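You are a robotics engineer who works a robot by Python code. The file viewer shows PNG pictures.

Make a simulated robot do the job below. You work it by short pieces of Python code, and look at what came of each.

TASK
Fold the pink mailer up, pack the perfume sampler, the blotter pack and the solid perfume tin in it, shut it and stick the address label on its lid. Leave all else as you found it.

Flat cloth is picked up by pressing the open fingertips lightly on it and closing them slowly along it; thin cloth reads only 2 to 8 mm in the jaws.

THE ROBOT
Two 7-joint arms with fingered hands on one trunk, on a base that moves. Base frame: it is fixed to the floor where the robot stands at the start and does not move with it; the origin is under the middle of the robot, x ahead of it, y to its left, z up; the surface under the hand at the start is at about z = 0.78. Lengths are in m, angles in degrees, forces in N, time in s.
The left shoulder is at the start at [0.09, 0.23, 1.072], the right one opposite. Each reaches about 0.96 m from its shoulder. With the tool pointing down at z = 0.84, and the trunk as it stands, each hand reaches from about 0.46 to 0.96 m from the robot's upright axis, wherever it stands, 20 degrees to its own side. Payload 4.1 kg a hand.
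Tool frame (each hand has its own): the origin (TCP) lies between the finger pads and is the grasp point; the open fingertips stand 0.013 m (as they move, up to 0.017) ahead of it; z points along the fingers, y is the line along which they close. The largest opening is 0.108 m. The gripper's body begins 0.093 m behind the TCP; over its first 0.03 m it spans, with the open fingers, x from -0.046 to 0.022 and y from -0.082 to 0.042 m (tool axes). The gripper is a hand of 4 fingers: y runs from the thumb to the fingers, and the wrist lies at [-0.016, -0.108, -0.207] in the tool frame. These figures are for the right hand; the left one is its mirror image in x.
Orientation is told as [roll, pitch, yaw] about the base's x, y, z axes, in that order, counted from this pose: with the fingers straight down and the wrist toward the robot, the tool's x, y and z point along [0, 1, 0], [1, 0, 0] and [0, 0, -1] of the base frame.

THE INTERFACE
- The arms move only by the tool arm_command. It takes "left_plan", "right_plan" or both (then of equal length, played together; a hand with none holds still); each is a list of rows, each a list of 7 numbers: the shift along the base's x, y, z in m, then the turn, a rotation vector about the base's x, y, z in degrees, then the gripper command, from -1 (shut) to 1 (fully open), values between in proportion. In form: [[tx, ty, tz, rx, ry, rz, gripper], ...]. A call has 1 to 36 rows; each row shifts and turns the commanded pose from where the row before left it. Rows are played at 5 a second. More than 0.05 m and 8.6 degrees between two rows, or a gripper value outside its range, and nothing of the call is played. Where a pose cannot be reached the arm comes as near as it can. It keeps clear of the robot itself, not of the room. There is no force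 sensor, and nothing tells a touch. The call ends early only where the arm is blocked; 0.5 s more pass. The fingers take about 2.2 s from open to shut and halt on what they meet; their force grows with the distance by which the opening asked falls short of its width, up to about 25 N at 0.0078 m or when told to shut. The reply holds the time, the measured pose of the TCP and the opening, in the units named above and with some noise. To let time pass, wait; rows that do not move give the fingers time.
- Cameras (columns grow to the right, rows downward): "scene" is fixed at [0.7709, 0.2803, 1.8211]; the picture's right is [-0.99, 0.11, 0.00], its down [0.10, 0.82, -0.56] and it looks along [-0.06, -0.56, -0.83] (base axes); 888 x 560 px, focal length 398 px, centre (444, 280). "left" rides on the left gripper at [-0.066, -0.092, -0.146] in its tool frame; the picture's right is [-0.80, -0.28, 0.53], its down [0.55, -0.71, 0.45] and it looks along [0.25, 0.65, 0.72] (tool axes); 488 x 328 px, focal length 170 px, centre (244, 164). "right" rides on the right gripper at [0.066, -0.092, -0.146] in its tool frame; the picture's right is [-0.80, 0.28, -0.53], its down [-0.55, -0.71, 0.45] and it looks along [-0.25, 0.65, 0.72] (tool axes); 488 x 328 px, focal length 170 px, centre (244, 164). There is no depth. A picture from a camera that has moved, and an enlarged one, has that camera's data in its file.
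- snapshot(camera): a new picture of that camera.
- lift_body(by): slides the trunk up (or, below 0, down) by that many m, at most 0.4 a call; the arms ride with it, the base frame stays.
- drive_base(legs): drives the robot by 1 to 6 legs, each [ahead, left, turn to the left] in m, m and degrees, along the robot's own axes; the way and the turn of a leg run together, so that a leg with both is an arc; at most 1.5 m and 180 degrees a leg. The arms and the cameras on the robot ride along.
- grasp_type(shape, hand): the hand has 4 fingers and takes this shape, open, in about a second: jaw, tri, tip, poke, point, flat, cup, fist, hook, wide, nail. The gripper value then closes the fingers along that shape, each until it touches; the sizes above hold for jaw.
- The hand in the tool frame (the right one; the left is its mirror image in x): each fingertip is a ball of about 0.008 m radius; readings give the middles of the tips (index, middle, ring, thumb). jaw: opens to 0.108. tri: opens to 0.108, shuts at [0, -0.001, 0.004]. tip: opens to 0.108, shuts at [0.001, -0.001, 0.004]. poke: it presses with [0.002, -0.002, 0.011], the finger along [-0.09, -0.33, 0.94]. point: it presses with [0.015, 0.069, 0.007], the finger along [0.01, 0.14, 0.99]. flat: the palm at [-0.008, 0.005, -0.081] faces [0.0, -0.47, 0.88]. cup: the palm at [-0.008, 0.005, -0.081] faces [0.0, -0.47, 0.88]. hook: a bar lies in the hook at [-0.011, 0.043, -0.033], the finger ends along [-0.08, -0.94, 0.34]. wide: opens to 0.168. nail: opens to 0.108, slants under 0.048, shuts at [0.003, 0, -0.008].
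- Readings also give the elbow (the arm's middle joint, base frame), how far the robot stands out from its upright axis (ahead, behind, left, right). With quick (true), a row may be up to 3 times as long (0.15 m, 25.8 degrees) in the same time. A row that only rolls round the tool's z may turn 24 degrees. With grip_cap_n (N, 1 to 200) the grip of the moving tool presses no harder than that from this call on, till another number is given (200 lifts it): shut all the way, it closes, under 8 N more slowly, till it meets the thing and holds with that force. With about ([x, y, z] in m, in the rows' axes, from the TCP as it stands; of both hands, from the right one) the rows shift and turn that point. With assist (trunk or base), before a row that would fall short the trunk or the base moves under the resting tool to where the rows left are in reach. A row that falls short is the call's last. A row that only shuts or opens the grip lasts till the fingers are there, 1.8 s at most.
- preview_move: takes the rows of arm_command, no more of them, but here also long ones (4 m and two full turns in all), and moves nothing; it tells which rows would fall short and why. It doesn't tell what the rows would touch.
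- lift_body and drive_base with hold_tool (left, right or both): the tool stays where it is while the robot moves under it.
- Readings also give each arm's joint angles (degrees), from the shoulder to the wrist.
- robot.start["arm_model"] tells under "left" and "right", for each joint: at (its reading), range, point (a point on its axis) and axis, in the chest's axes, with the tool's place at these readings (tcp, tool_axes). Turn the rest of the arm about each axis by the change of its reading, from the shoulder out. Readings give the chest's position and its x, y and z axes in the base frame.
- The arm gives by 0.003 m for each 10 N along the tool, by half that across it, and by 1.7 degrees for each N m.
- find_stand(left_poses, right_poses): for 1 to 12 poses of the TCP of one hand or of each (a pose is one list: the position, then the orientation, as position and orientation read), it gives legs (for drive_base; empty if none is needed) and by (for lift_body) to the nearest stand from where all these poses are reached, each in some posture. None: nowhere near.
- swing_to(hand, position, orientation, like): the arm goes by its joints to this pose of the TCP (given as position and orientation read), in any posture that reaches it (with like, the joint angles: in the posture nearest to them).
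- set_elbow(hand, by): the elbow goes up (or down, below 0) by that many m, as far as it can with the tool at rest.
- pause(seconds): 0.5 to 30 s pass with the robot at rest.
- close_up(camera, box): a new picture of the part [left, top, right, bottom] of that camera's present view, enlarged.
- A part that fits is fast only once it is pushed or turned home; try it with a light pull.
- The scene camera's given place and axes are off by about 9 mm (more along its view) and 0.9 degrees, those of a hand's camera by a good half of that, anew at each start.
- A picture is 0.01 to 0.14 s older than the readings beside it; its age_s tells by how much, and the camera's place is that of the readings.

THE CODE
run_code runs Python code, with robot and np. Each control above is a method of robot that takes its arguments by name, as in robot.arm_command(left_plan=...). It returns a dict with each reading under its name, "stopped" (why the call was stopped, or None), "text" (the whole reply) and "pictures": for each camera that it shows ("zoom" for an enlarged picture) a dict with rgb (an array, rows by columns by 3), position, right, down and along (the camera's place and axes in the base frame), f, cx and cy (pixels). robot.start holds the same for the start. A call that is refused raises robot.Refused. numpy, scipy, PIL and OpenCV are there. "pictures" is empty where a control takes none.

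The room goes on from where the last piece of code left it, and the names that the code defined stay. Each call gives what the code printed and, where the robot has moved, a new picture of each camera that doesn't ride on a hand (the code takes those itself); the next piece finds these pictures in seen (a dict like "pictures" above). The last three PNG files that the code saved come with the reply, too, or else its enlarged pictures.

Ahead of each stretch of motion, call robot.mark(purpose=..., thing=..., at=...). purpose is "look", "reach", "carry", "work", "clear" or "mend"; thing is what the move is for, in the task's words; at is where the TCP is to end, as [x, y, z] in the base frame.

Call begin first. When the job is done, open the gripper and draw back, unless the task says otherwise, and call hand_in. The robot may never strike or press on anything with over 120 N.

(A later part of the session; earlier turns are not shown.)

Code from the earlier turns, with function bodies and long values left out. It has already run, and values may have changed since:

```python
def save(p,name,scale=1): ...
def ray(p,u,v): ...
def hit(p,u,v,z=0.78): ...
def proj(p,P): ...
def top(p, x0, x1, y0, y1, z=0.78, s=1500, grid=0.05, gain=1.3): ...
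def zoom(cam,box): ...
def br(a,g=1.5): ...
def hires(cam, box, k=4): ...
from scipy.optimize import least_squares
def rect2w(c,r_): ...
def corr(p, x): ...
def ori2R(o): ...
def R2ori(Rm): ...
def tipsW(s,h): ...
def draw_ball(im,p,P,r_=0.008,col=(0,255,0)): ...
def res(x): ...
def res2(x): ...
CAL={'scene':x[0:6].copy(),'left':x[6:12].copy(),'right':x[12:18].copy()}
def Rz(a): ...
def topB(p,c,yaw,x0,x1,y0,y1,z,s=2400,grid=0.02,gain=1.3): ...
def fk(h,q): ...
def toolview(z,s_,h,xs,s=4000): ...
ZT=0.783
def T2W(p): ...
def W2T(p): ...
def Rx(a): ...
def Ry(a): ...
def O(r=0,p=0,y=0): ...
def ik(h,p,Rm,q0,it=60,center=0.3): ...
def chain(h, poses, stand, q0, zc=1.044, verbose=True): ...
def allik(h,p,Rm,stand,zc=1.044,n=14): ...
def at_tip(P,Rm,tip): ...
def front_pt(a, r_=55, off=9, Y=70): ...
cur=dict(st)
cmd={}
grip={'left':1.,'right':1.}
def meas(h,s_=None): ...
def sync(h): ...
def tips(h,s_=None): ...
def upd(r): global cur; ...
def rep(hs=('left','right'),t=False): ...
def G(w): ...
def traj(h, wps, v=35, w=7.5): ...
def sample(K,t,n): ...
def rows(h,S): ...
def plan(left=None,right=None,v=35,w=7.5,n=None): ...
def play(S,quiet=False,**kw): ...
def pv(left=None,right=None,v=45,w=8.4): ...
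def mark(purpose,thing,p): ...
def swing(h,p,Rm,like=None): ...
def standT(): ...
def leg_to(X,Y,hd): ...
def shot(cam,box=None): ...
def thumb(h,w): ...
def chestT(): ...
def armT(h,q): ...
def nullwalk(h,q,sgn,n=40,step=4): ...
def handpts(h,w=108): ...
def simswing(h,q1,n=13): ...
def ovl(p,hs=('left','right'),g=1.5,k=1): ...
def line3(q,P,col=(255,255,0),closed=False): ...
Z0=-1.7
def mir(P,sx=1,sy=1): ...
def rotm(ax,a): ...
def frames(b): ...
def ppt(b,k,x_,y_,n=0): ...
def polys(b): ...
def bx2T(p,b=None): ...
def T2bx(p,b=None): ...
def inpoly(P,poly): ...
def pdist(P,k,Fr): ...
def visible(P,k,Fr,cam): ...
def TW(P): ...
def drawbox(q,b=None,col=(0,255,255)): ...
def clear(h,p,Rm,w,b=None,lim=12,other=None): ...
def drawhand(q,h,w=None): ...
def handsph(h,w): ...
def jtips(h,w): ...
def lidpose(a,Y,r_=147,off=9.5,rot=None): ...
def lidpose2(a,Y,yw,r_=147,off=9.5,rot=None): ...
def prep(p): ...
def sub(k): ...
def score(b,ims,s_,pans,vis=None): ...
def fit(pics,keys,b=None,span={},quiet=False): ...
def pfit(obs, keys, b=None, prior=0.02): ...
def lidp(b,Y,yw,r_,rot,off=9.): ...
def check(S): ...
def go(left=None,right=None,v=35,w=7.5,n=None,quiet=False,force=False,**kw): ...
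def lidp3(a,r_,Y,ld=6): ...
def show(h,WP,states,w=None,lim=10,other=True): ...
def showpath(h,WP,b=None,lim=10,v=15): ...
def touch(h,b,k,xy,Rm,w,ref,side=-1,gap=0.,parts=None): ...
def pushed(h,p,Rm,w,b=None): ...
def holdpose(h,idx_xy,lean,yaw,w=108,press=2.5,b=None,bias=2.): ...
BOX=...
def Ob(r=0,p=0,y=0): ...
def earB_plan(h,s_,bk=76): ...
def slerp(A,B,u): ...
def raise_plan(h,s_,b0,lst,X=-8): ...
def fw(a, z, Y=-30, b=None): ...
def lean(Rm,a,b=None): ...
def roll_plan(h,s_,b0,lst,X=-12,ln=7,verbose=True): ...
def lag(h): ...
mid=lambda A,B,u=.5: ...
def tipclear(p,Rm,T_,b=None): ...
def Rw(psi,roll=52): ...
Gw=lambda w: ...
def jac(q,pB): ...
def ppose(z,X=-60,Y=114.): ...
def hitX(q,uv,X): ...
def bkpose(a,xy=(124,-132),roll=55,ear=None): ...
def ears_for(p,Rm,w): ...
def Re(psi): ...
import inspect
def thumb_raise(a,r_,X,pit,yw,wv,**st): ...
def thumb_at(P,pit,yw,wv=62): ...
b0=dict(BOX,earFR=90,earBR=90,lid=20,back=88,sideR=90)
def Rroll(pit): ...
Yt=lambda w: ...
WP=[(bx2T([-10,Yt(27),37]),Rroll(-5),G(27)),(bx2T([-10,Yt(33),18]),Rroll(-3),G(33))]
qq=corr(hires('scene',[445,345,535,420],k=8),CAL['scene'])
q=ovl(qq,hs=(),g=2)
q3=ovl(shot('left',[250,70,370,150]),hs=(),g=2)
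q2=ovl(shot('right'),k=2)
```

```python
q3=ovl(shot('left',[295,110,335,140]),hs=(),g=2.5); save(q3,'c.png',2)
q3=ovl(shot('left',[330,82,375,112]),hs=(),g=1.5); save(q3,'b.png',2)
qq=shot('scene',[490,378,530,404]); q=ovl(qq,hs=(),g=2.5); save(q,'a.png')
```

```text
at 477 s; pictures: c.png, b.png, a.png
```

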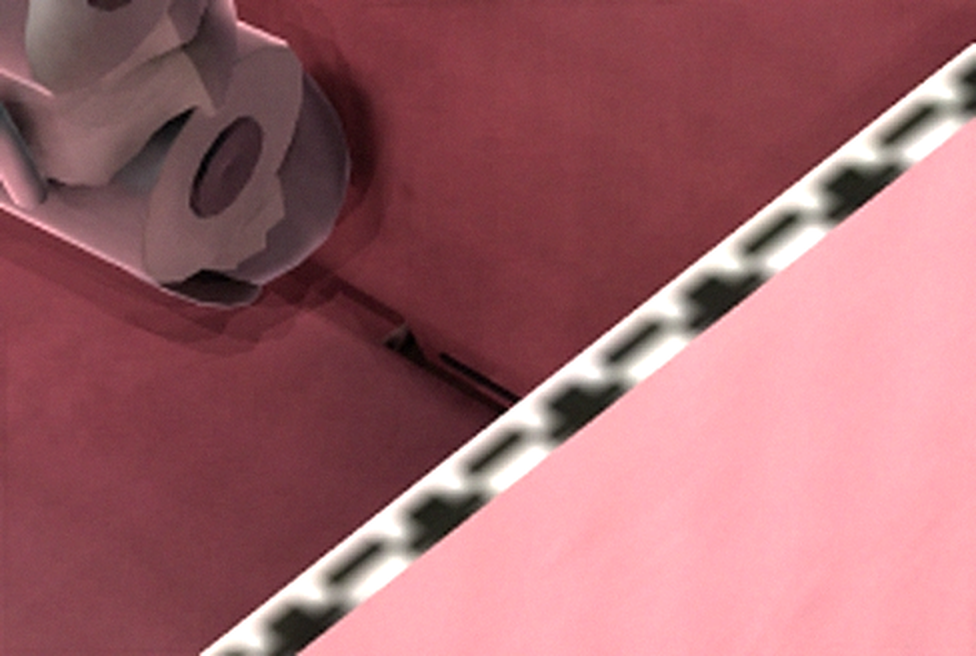

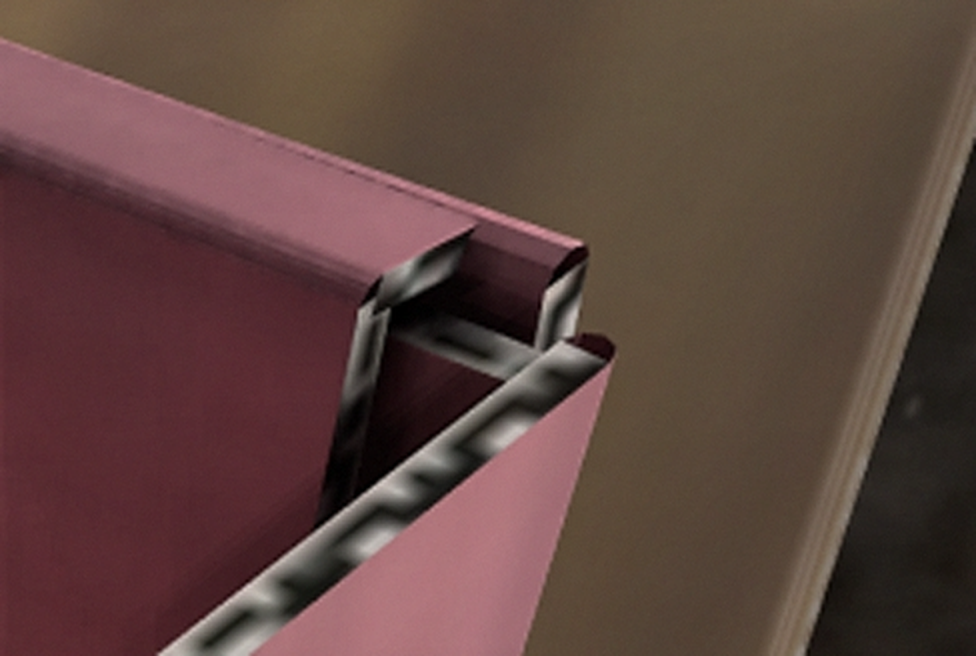

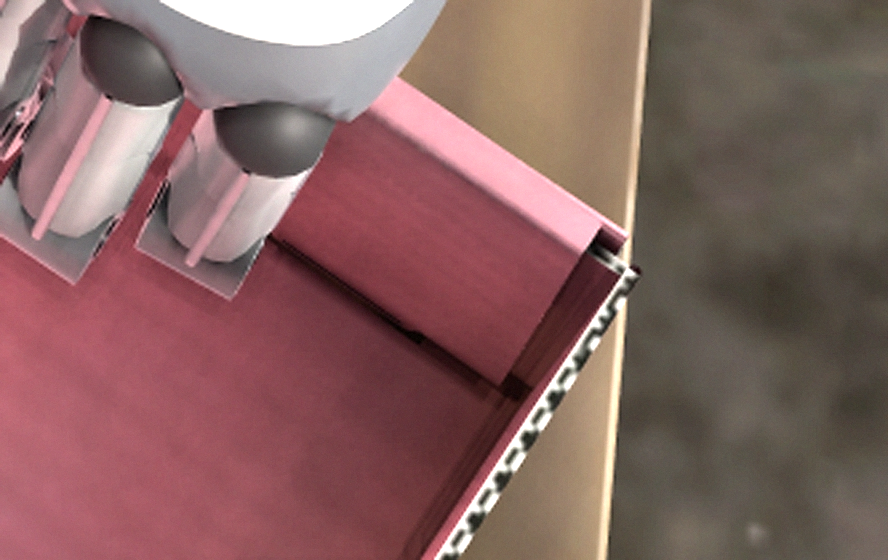

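```python
go(right=[(bx2T([-10,Yt(10),17]),Rroll(5),G(7))],n=4)
q3=ovl(shot('left',[295,110,335,140]),hs=(),g=2.5); save(q3,'a.png',2)
go(right=[(bx2T([-10,Yt(10)-1,19]),Rroll(3),G(26))],n=4)
print(np.round([T2bx(t) for t in tips('right')],1).tolist())
q3=ovl(shot('left',[295,110,335,140]),hs=(),g=2.5); save(q3,'b.png',2)
q3=ovl(shot('left',[250,70,370,150]),hs=(),g=2); save(q3,'c.png',2)
```

```text
right t=478.4 pos [-105.8   -3.9   16.4] err [ 0.2  1.5 -0.6] [ 0.  -0.1 -0.1] w 0.0123 q [94, 66, -111, 101, -46, 36, 112]
right t=479.8 pos [-105.4   -5.1   18.6] err [ 1.   1.1 -0.4] [-0.1 -0.1 -0.1] w 0.025 q [92, 67, -109, 101, -45, 36, 110]
[[-17.6, -95.0, 13.6], [0.9, -95.1, 15.9], [17.1, -93.3, 20.1], [-8.7, -135.4, 17.0]]
at 480 s; pictures: scene, a.png, b.png, c.png
```

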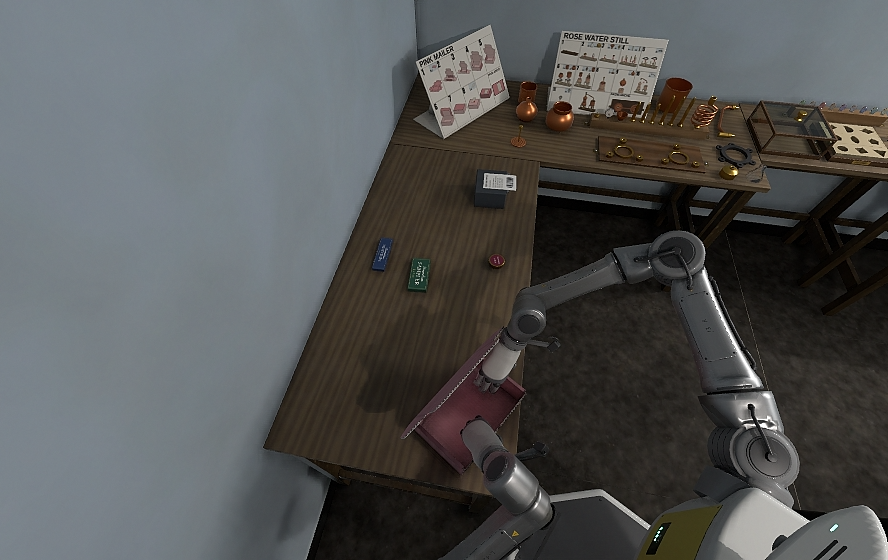

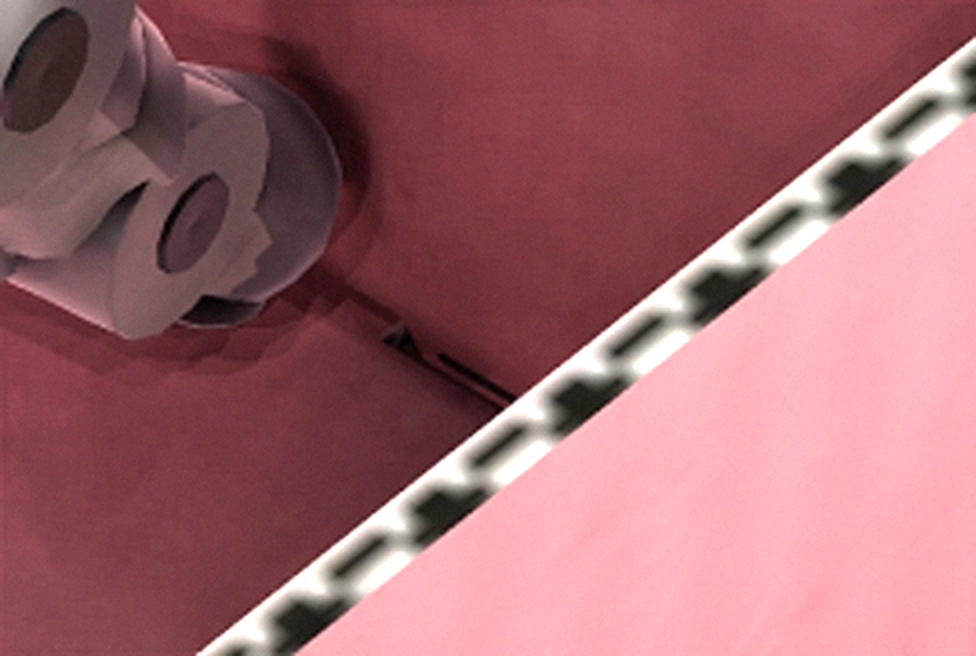

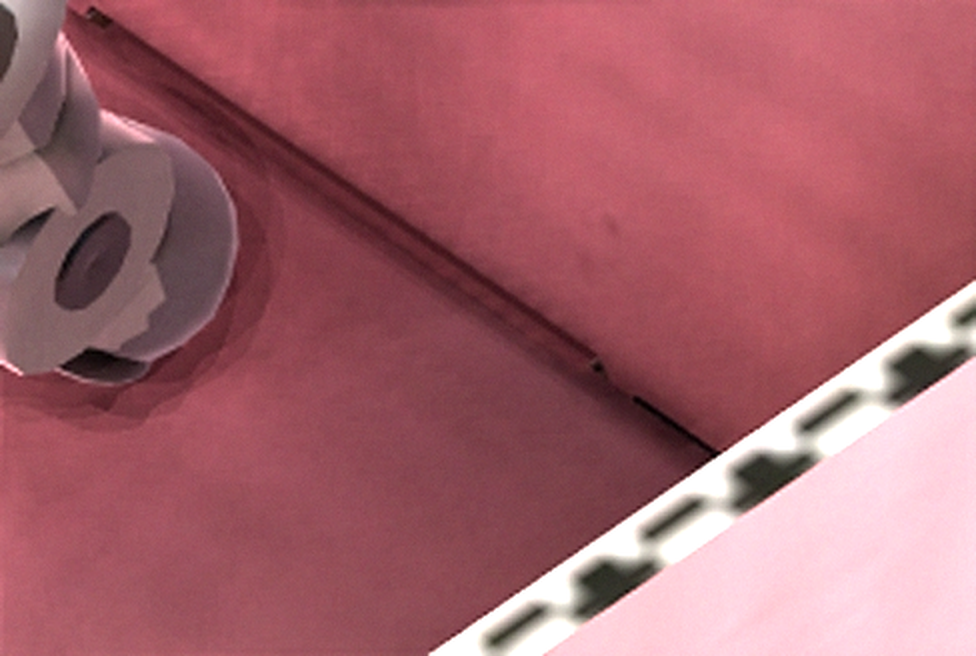

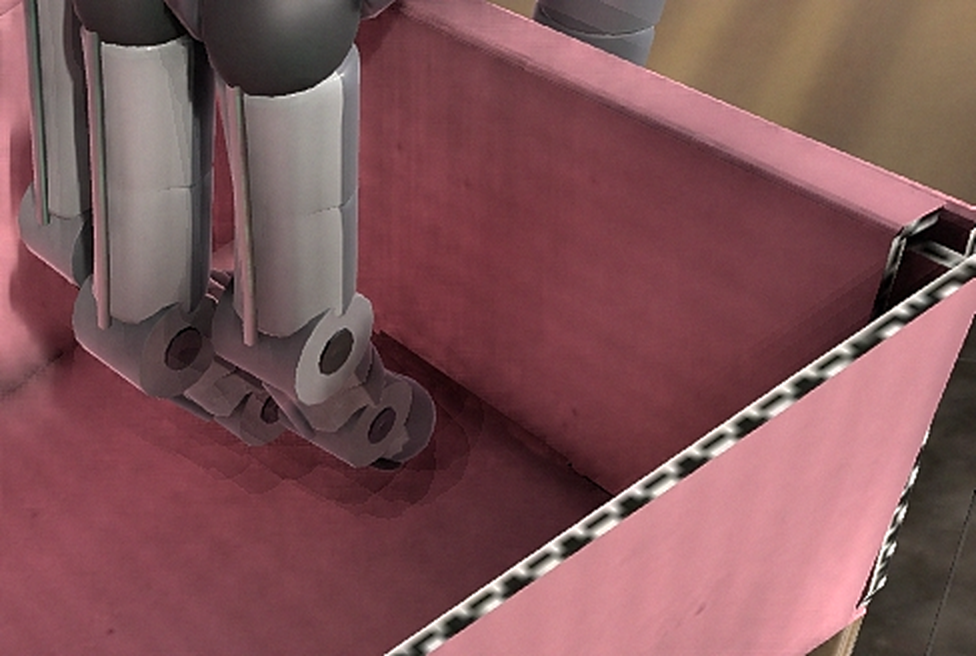

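```python
rep(t=True)
qq=corr(hires('scene',[405,335,535,480],k=6),CAL['scene']); q=ovl(qq,hs=(),g=2); save(q,'a.png')
qr=shot('right',[225,75,345,160]); save(ovl(qr,hs=(),g=2.2),'b.png',2)
qs=shot('scene',[494,378,534,404]); q=ovl(qs,hs=(),g=2.5); save(q,'c.png')
```

```text
left t=479.8 pos [-105.1  153.2   46.4] err [0.9 1.1 4.1] [ 0.1  0.2 -0. ] w 0.0 q [54, 32, -56, 138, 37, -100, 84]
   tips [[-107.9, 144.7, 44.6], [-97.5, 158.1, 41.9], [-88.9, 174.6, 41.4], [-114.3, 159.4, 44.0]] tool [[-7.7, 3.6, 3.3], [9.4, 2.6, 2.5], [27.2, -1.8, -0.6], [-0.9, -10.9, 3.1]]
right t=479.8 pos [-105.4   -5.1   18.6] err [ 1.   1.1 -0.4] [-0.1 -0.1 -0.1] w 0.025 q [92, 67, -109, 101, -45, 36, 110]
   tips [[-103.9, 16.2, 13.6], [-87.3, 7.9, 15.9], [-72.0, 2.3, 20.1], [-113.8, -24.0, 17.0]] tool [[8.5, 20.0, 3.2], [-10.2, 19.9, 2.6], [-26.7, 21.6, -0.3], [-0.8, -20.5, 2.8]]
at 480 s; pictures: a.png, b.png, c.png
```

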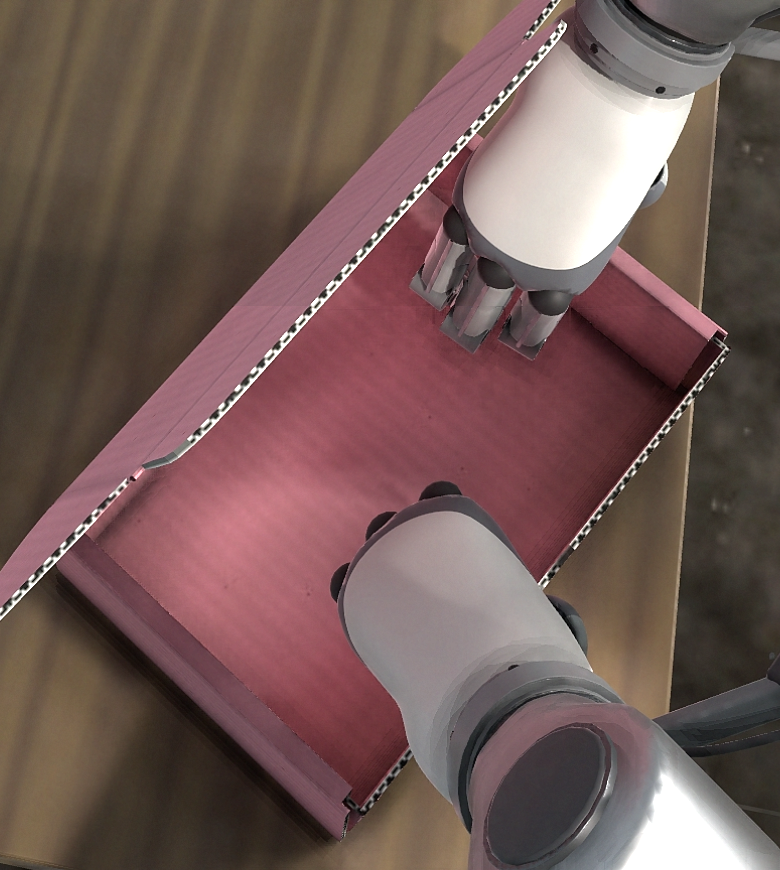

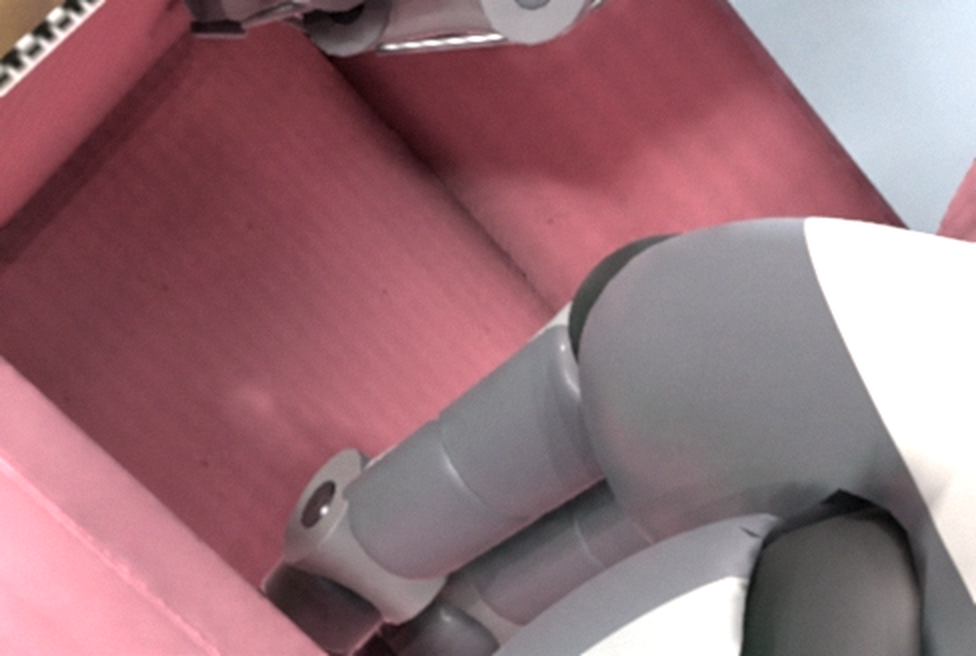

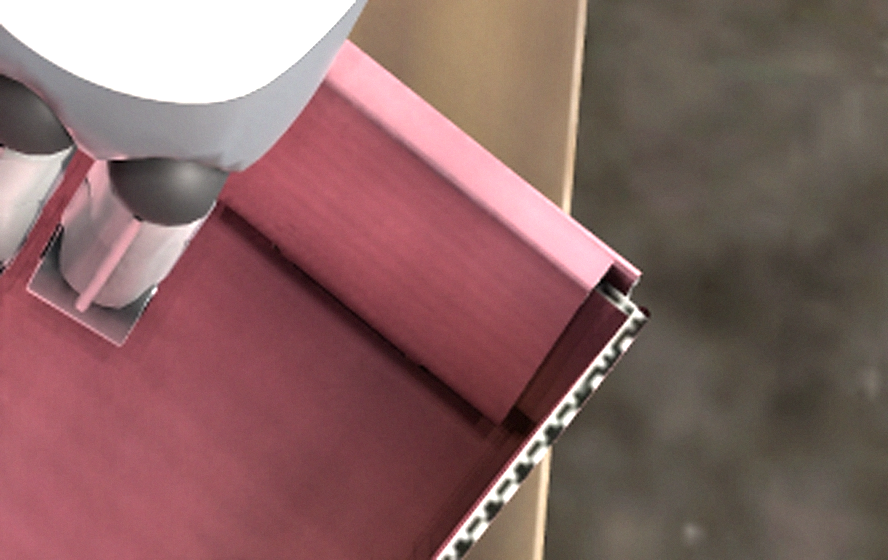

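```python
ql=shot('left',[250,60,410,167]); save(ovl(ql,hs=(),g=2),'c.png',2)
bi=dict(b0,stripR=90,innerR=88,yaw=-31,x=-50,y=88)
obs=[(qq,'front',(-147,-118),(730,348)),(qq,'front',(-147,118),(358,811)),(qq,'sideL',(-78,124),(343,838)),(qq,'stripL',(-73.6,198.3),(351,795)),(qq,'sideL',(78,124),(57,570)),(qq,'lid',(297,110),(135,477)),
(qs,'stripR',(-73.8,-192),(612,266)),(qs,'stripR',(-73.6,-198.3),(595,288)),(qs,'innerR',(-70.4,-267.3),(498,424)),(qs,'innerR',(-55,-267.3),(424,366)),(qs,'innerR',(-25.5,-267.3),(280,250)),(qs,'sideR',(-78,-192),(639,275))]
b=pfit(obs,['x','y','yaw','z','rx','ry','front','lid','innerR'],bi,prior=0.1)
q=ovl(qq,hs=(),g=2); drawbox(q,b); save(q,'a.png')
q=ovl(shot('right'),k=2); drawbox(q,b); save(q,'b.png')
```

```text
{'x': -53.4, 'y': 91.4, 'yaw': -30.7, 'z': 4.1, 'rx': 0.2, 'ry': -0.1, 'front': 86.2, 'lid': 19.2, 'innerR': 88.4} res mm [1.2 1.1 1.7 1.8 1.2 0.3 0.8 0.9 0.5 0.3 0.5 0.9]
at 480 s; pictures: c.png, a.png, b.png
```

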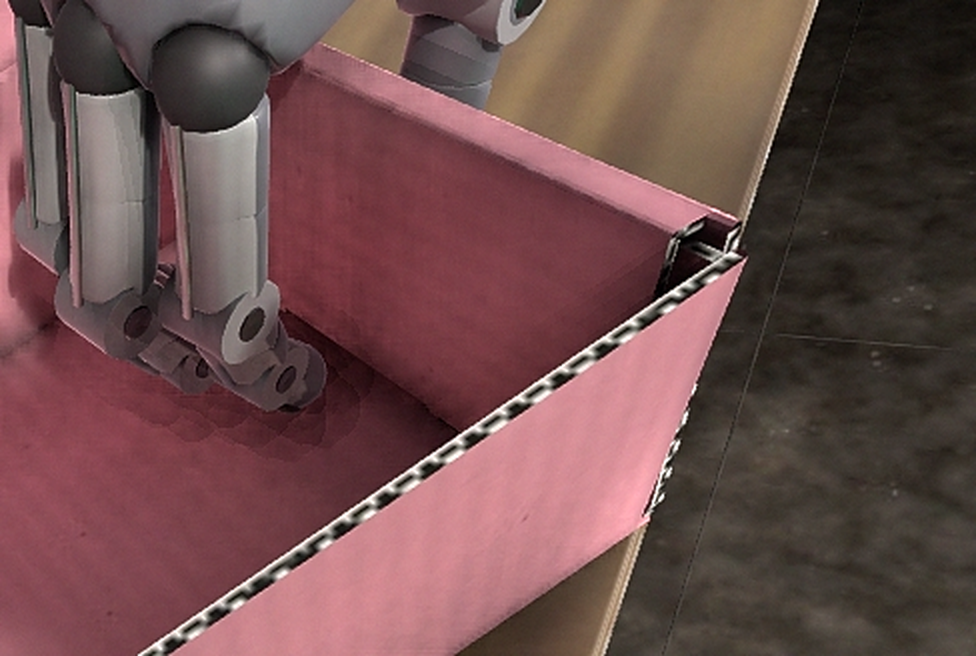

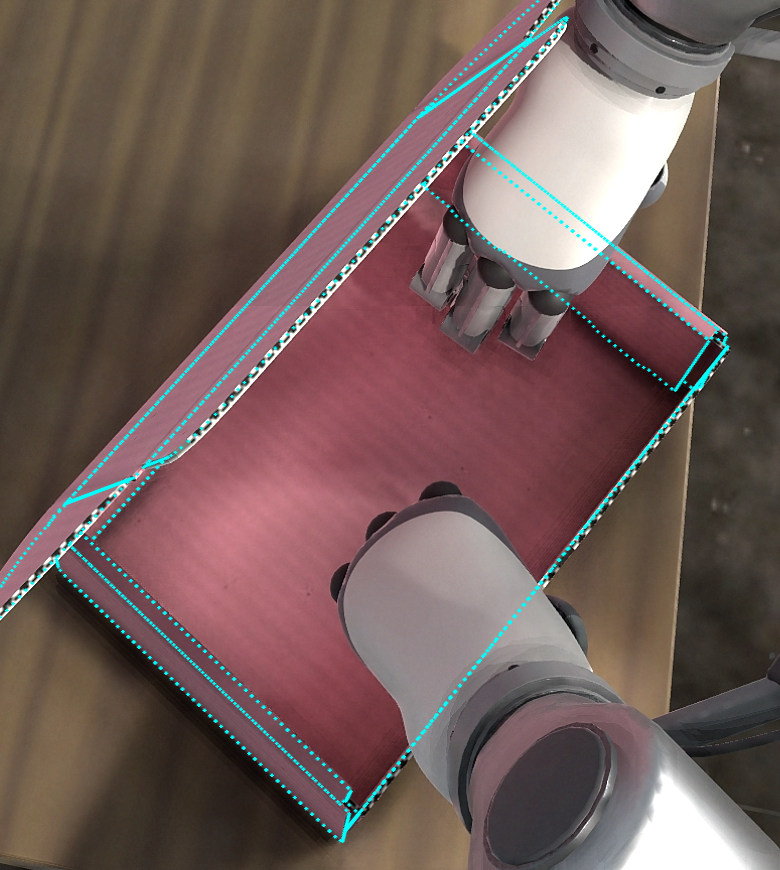

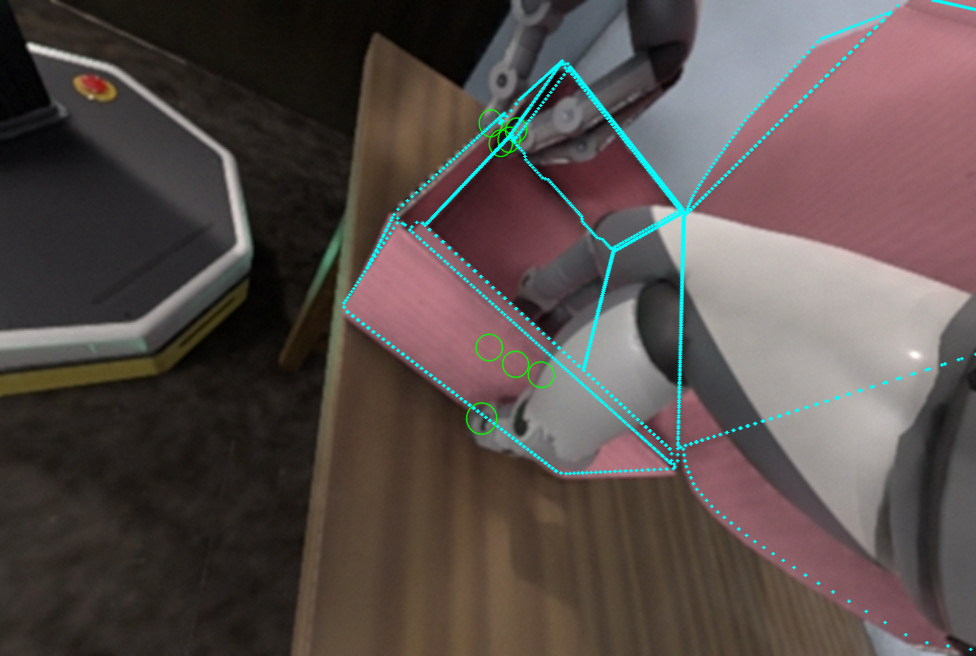

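```python
BOX.update({k:b[k] for k in('x','y','yaw','front','lid')},z=4,sideR=90,stripR=90,innerR=88.5,earFR=90,earBR=90,back=88)
ql=shot('left',[348,86,384,110]); q=ovl(ql,hs=(),g=1.5,k=2); drawbox(q,BOX); save(q,'a.png')
qs=shot('scene',[452,460,476,476]); q=ovl(qs,hs=(),g=2); drawbox(q,BOX); save(q,'b.png')
ql2=shot('left',[140,235,180,262]); q=ovl(ql2,hs=(),g=2,k=2); drawbox(q,BOX); save(q,'c.png')
```

```text
at 480 s; pictures: a.png, b.png, c.png
```

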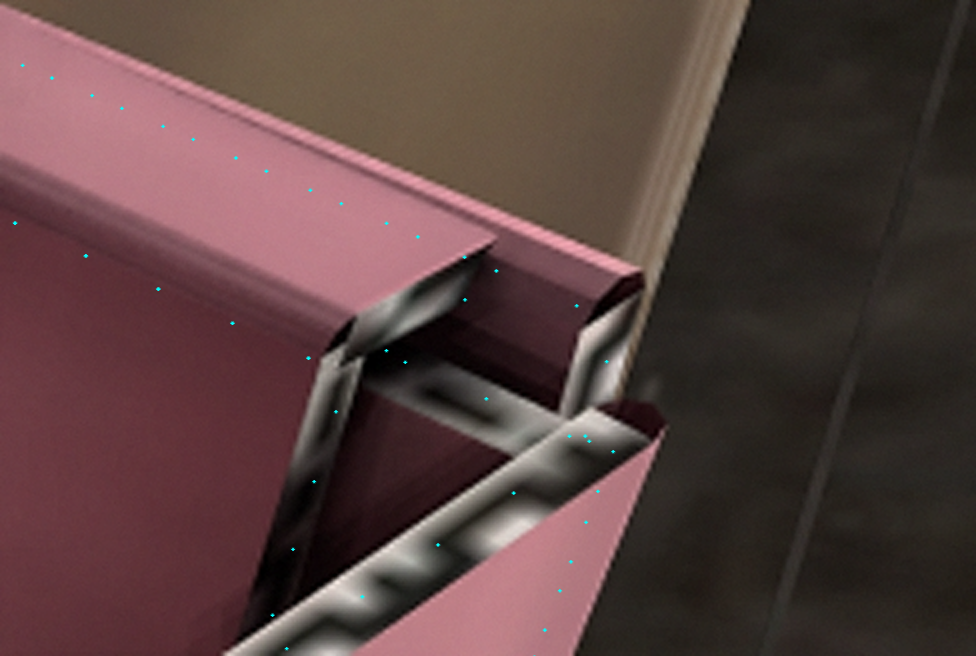

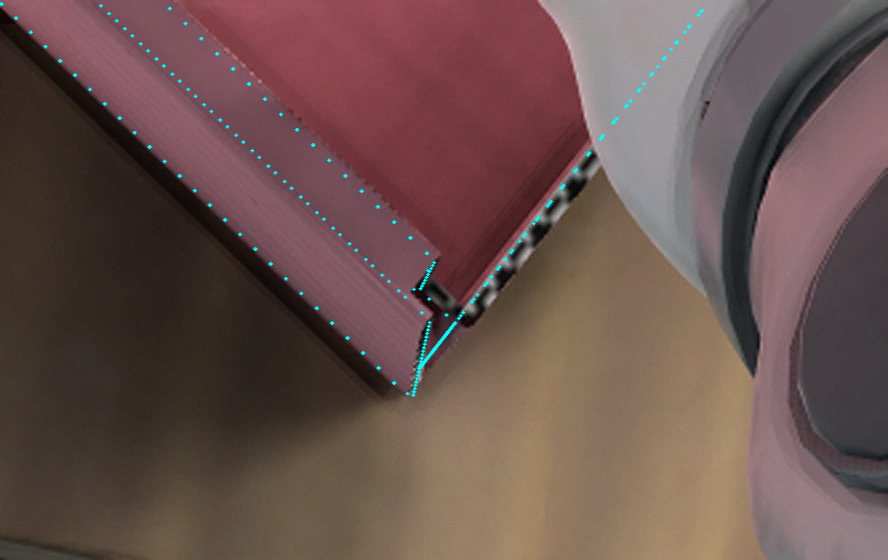

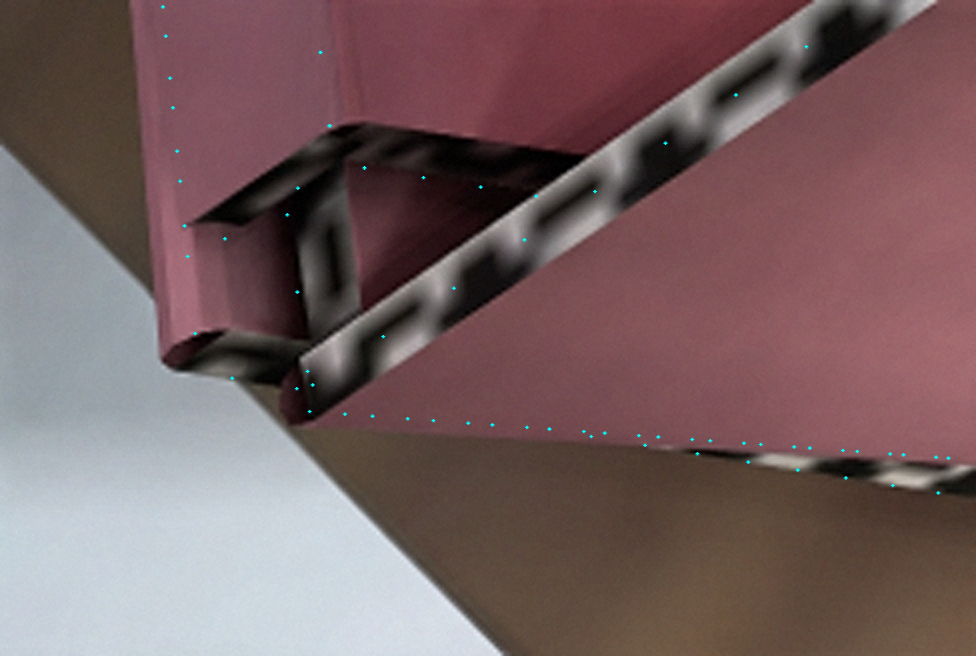

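```python
print({k:v for k,v in cur.items() if k not in('text',) and ('robot' in k or 'chest' in k or 'stand' in k or 'elbow' in k)})
qi=corr(hires('scene',[360,225,520,305],k=6),CAL['scene']); save(ovl(qi,hs=(),g=1.6),'a.png')
qlab=corr(hires('scene',[465,160,530,215],k=12),CAL['scene']); save(ovl(qlab,hs=(),g=1.2),'b.png')
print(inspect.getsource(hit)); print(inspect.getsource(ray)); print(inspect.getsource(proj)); print(Z0, ZT)
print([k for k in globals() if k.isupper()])
```

```text
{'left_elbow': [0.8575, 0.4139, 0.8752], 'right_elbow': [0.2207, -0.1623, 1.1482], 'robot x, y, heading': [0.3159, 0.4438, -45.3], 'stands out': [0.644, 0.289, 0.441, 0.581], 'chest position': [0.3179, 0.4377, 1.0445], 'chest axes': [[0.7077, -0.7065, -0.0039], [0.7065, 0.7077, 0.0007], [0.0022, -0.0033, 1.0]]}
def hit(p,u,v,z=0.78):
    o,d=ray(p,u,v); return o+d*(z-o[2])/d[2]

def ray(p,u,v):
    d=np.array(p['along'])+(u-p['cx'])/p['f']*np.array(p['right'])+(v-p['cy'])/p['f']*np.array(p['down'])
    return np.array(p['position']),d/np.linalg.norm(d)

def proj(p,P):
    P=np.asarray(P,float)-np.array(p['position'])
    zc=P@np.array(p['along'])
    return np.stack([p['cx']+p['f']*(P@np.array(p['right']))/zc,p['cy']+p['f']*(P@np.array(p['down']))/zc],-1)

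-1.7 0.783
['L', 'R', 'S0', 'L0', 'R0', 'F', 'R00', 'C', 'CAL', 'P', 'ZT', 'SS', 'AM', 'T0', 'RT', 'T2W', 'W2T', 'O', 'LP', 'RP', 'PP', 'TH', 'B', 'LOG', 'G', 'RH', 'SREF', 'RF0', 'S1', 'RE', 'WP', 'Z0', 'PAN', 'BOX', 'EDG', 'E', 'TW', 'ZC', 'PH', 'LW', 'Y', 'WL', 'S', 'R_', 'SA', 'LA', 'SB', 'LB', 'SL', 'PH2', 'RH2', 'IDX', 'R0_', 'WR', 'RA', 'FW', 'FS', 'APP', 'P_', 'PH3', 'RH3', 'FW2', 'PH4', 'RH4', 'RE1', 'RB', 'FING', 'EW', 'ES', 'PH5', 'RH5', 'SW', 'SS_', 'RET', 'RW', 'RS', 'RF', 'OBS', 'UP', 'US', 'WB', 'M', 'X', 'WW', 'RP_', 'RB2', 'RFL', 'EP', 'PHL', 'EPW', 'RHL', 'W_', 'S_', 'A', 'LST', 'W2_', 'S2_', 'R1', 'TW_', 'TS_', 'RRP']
at 480 s; pictures: a.png, b.png
```

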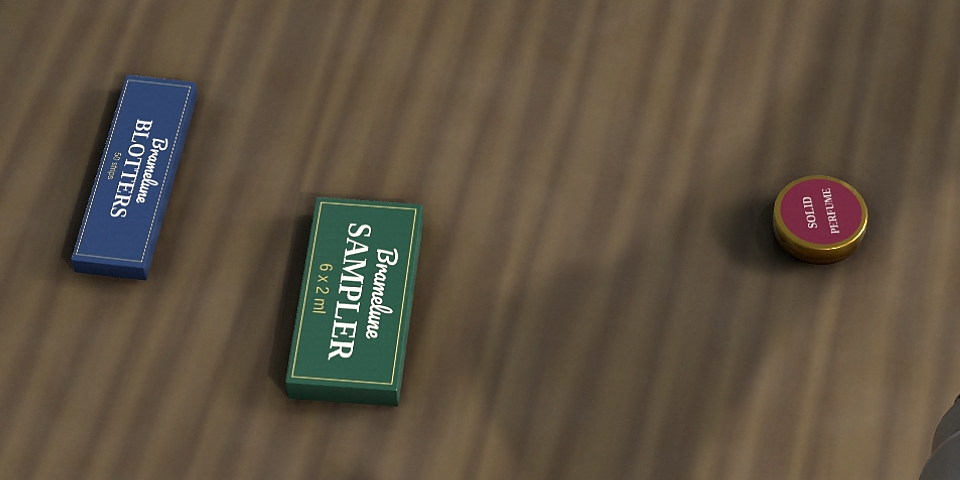

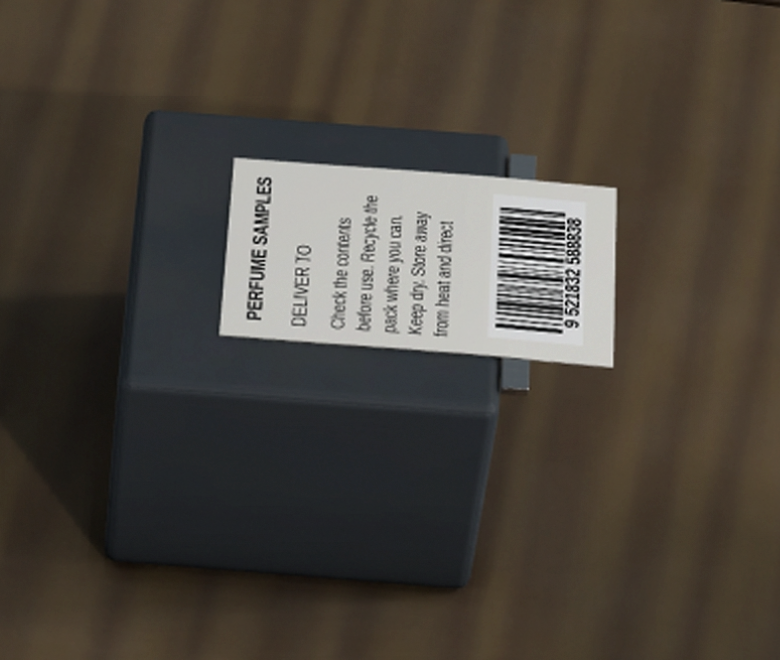

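```python
ZTAB=-2.5
def fit_block(q,top,bot,x0):
    # top: far-back, far-front, near-front, near-back ; bot: near-back, near-front  (back=+X, near=+Y)
    def pts(x):
        c=np.array([x[0],x[1],0]); Rr=Rz(x[2]); a,b_,h=x[3]/2,x[4]/2,x[5]
        L_=[(a,-b_,h),(-a,-b_,h),(-a,b_,h),(a,b_,h),(a,b_,0),(-a,b_,0)]
        return np.array([c+Rr@np.array(l)+[0,0,ZTAB] for l in L_])
    s_=least_squares(lambda x:(proj(q,TW(pts(x)))-np.array(top+bot)).ravel(),x0)
    print(np.round(s_.x,1),'res px',np.round(np.abs(s_.fun).max(),1)); return s_.x
SAM=fit_block(qi,[(316,198),(424,205),(400,393),(286,384)],[(287,399),(398,407)],[172,-308,0,62,125,20])
BLO=fit_block(qi,[(126,75),(198,82),(148,267),(71,259)],[(74,272),(146,279)],[312,-370,0,42,135,12])
DIS=fit_block(qlab,[(146,111),(509,136),(498,407),(120,384)],[(105,559),(470,588)],[0,-700,0,115,105,90])
hT=lambda q,u,v,z:W2T(hit(q,u,v,ZT+z/1000))
for z in (12,16,20): print(z,np.round(hT(qi,821,212,z),1),np.linalg.norm(hT(qi,774,212,z)-hT(qi,868,214,z)),np.round(hT(qi,820,264,ZTAB),1))
zl=DIS[5]+ZTAB
for uv in[(233,157),(617,187),(613,367),(219,335)]: print(np.round(hT(qlab,*uv,zl+1),1))
for uv in[(508,154),(537,156),(530,390),(502,388)]: print('bar',np.round(hT(qlab,*uv,zl),1))
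```

```text
[ 171.3 -309.3    6.1   58.7  121.    13.8] res px 1.7
[ 309.8 -369.2    3.1   41.   129.7   11. ] res px 2.5
[  -1.5 -709.2    4.9  109.5  117.4   72.3] res px 2.7
12 [ -63.1 -408.5   12. ] 50.62352337102164 [ -67.  -384.7   -2.5]
16 [ -63.  -405.4   16. ] 50.42755473176273 [ -67.  -384.7   -2.5]
20 [ -63.  -402.3   20. ] 50.231586092504145 [ -67.  -384.7   -2.5]
[  29.1 -746.3   70.8]
[ -85.4 -754.9   70.8]
[ -91.5 -678.    70.8]
[  22.5 -669.5   70.8]
bar [ -51.9 -764.4   69.8]
bar [ -60.6 -765.2   69.8]
bar [ -68.8 -665.    69.8]
bar [ -60.8 -664.3   69.8]
at 480 s; pictures: none, as the robot has not moved
```

```python
ex_=Rz(BOX['yaw'])[:,0]; ey_=Rz(BOX['yaw'])[:,1]
print(np.round(T2bx(cmd['right'][0]),1), np.round(T2bx(cmd['left'][0]),1), clear('right',*cmd['right'],26))
Rpr=lean(O(0,0,90+BOX['yaw']),8)
WP=[(bx2T([-14,-117,60]),lean(O(0,1,90+BOX['yaw']),7),G(26)),(bx2T([-28,-119,112]),Rpr,G(26))]
showpath('right',WP,BOX,lim=8)
leg=leg_to(-530,-10,0); print(leg)
ST=(-530,-10,0); bN=dict(BOX,x=90,y=-15,yaw=0,z=0)
print(chain('right',[('ride',np.array([11,-175,112]),lean(O(0,0,86.5),8)),('press',bx2T([-30,-123,80],bN),lean(O(0,0,90),8)),('over',np.array([120,-260,130]),O(0,0,30)),('sam',np.array([171,-309,9]),O(0,0,6)),('box',bx2T([-6,-33,110],bN),O(0,0,0)),('in',bx2T([-6,-33,10],bN),O(0,0,0)),('blo',np.array([310,-369,9]),O(0,0,3)),('in',bx2T([-6,-30,25],bN),O(0,0,0)),('tin',np.array([-64,-408,9]),O(0,0,30)),('in',bx2T([-4,68,10],bN),O(0,0,0))],ST,cur['right_joint angles']))
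```

```text
[   4.3 -111.1   19. ] [-76.2  25.4  42.3] index/base 2, wrist/wingR -12, thumb/earFR 11, thumb/earBR 6, thumb/sideR 3, thumb/stripR 9, thumb/innerR 11, index/TABLE 8
0 [-112.   -5.   32.] wrist/wingR 3, thumb/sideR 5
1 [-118.   -4.   45.] thumb/sideR 7
[0.10197054498276174, -0.39722156185171337, 27.177528395307192]
ride       [ 85  74 -84 105 -60  51 130] err 0.000 0.0 margin 38 elbow [-204 -533  357] wrist [  -5 -269  326]
press      [ 84  63 -85  94 -59  52 124] err 0.000 0.0 margin 47 elbow [-154 -491  332] wrist [  51 -231  295]
over       [ 109   75 -118   94  -64   32  170] err 0.006 8.5 margin 2 elbow [-221 -513  441] wrist [  35 -328  337]
sam        [ 72  70 -84 108  52 -49  64] err 0.000 0.0 margin 36 elbow [-201 -540  289] wrist [  65 -336  216]
box        [ 88  47 -80 122  56 -84  97] err 0.000 0.0 margin 21 elbow [ -95 -400  327] wrist [-24 -64 317]
in         [ 73  42 -79 119  41 -86  95] err 0.000 0.0 margin 24 elbow [ -96 -398  221] wrist [-24 -64 217]
blo        [ 64  50 -57  67  61 -57  29] err 0.000 0.0 margin 58 elbow [-134 -459  204] wrist [ 203 -391  216]
in         [ 74  42 -77 120  42 -87  95] err 0.000 0.0 margin 24 elbow [ -94 -396  227] wrist [-24 -61 232]
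tin        [ 26 107 -52 137  63 -25  30] err 0.000 0.0 margin 7 elbow [-426 -616  365] wrist [-150 -476  216]
in         [ 78  28 -80 109  43 -89  99] err 0.000 0.0 margin 26 elbow [ -67 -302  220] wrist [-22  37 217]
[ 77.89270043  27.82688081 -80.15568476 109.13063614  42.54258443
 -88.85687793  98.97858018]
at 480 s; pictures: none, as the robot has not moved
```

```python
mark('carry','pink mailer',[-105,152,57])
pL,RL_=cmd['left']
go(left=[(pL+[0,0,1],RL_,grip['left']),(pL+[0,0,16],RL_,grip['left'])],right=[WP[0],(bx2T([-28,-121,115]),Rpr,G(14))],v=22)
q=ovl(shot('scene',[380,290,610,490])); drawbox(q,dict(BOX,z=16)); save(q,'a.png')
q=ovl(shot('right'),k=2); drawbox(q,dict(BOX,z=16)); save(q,'b.png')
```

```text
left t=481.2 pos [-107.5  155.5   60.6] err [-1.5  3.3  2.3] [ 0.1  0.3 -0. ] w 0.0 q [55, 32, -54, 138, 40, -102, 85]
right t=481.2 pos [-138.6    2.5  114.3] err [ 0.7  0.9 -0.7] [-0.  -0.2  0. ] w 0.0168 q [102, 78, -108, 111, -46, 37, 118]
at 481 s; pictures: scene, a.png, b.png
```

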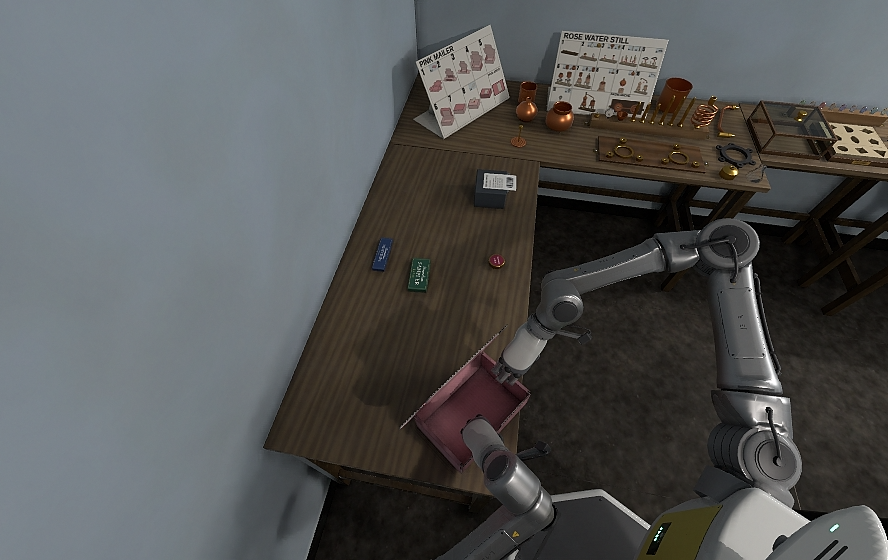

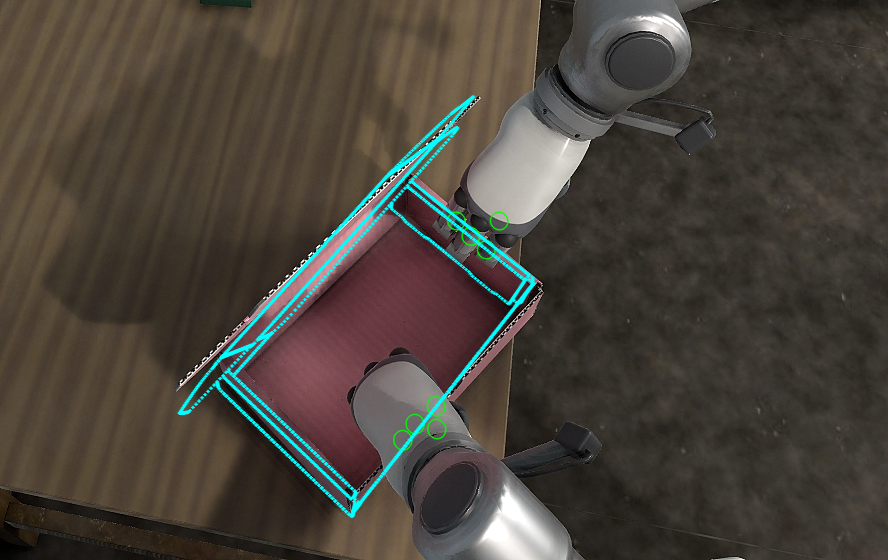

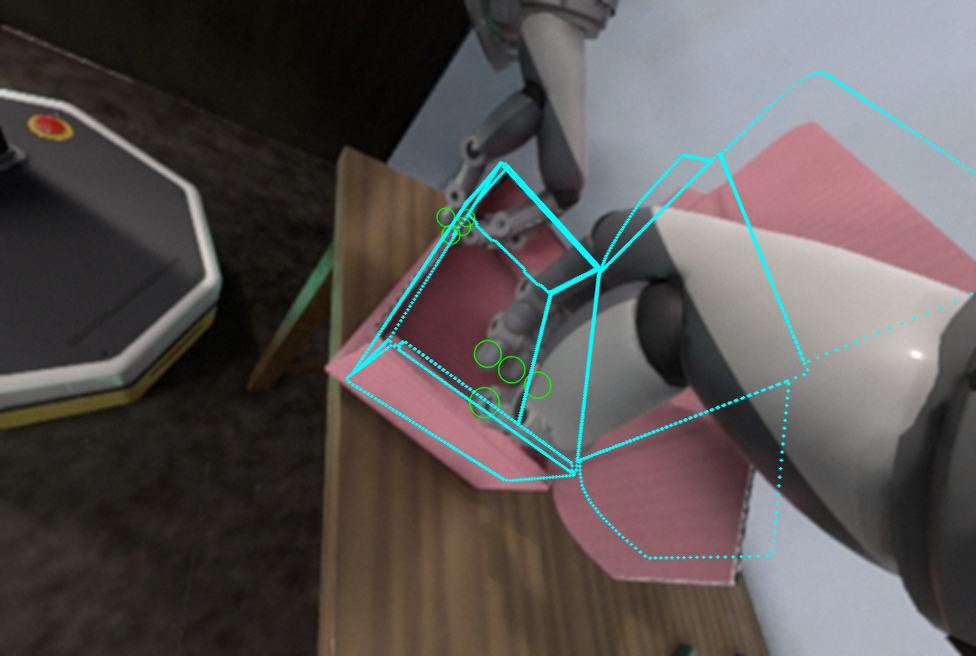

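```python
mark('carry','pink mailer',[-37,-30,60])
upd(robot.drive_base(legs=[leg])); sync('left'); sync('right')
print(standT()); rep(t=True)
qq=shot('scene'); save(ovl(qq,k=1.5),'a.png')
print(np.round(proj(qq,TW(np.array([[40,-60,40.]])))))
```

```text
(np.float64(-523.9571057633497), np.float64(-1.436452663766797), np.float64(0.22247160469280658))
left t=484.4 pos [-34.3 -19.5  61.7] err [0. 0. 0.] [0. 0. 0.] w 0.0 q [55, 32, -54, 138, 40, -102, 85]
   tips [[-33.2, -28.8, 59.7], [-30.1, -11.4, 57.5], [-28.1, 7.7, 57.2], [-45.4, -18.3, 59.3]] tool [[-8.1, 3.5, 3.6], [9.6, 2.3, 2.2], [28.3, -0.5, -1.4], [-0.9, -10.9, 3.1]]
right t=484.4 pos [   7.4 -168.5  115.8] err [0. 0. 0.] [0. 0. 0.] w 0.0141 q [102, 78, -108, 111, -46, 37, 118]
   tips [[1.3, -152.6, 111.9], [18.5, -155.1, 114.1], [35.4, -155.5, 119.0], [6.4, -183.1, 112.7]] tool [[7.5, 15.5, 2.9], [-10.0, 14.0, 3.2], [-27.4, 14.6, 0.7], [0.5, -14.7, 3.0]]
[[445. 349.]]
at 484 s; pictures: scene, a.png
```

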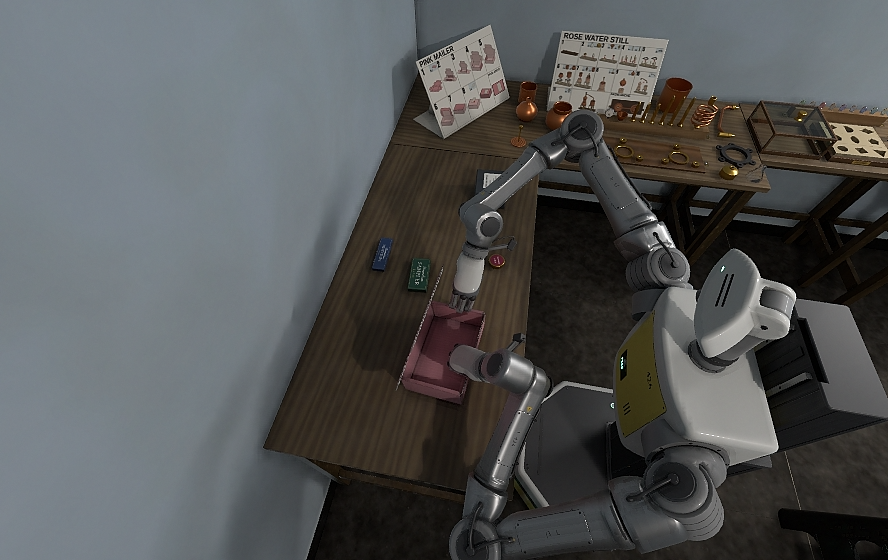

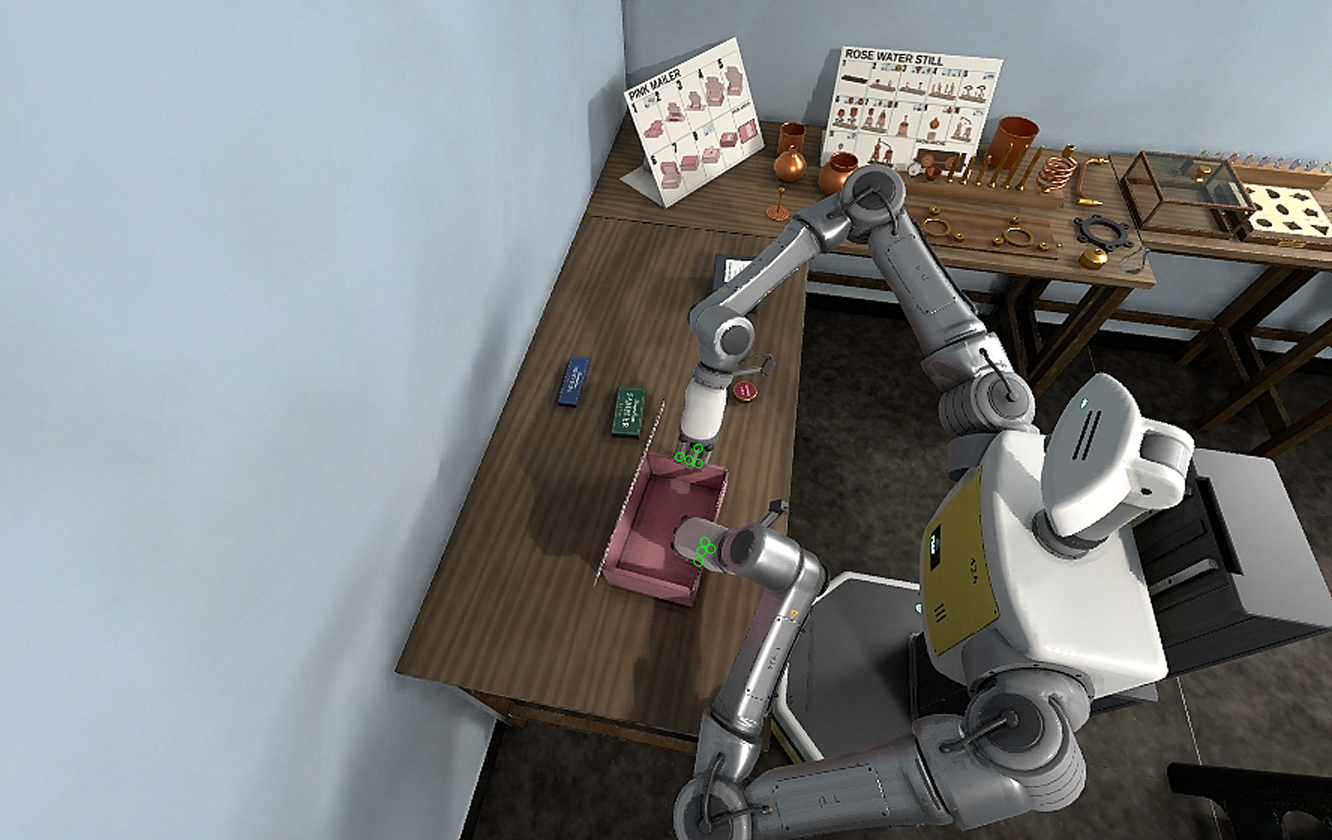

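```python
qq=corr(hires('scene',[385,255,505,415],k=6),CAL['scene']); save(ovl(qq,g=1.8),'a.png')
```

```text
at 484 s; pictures: a.png
```

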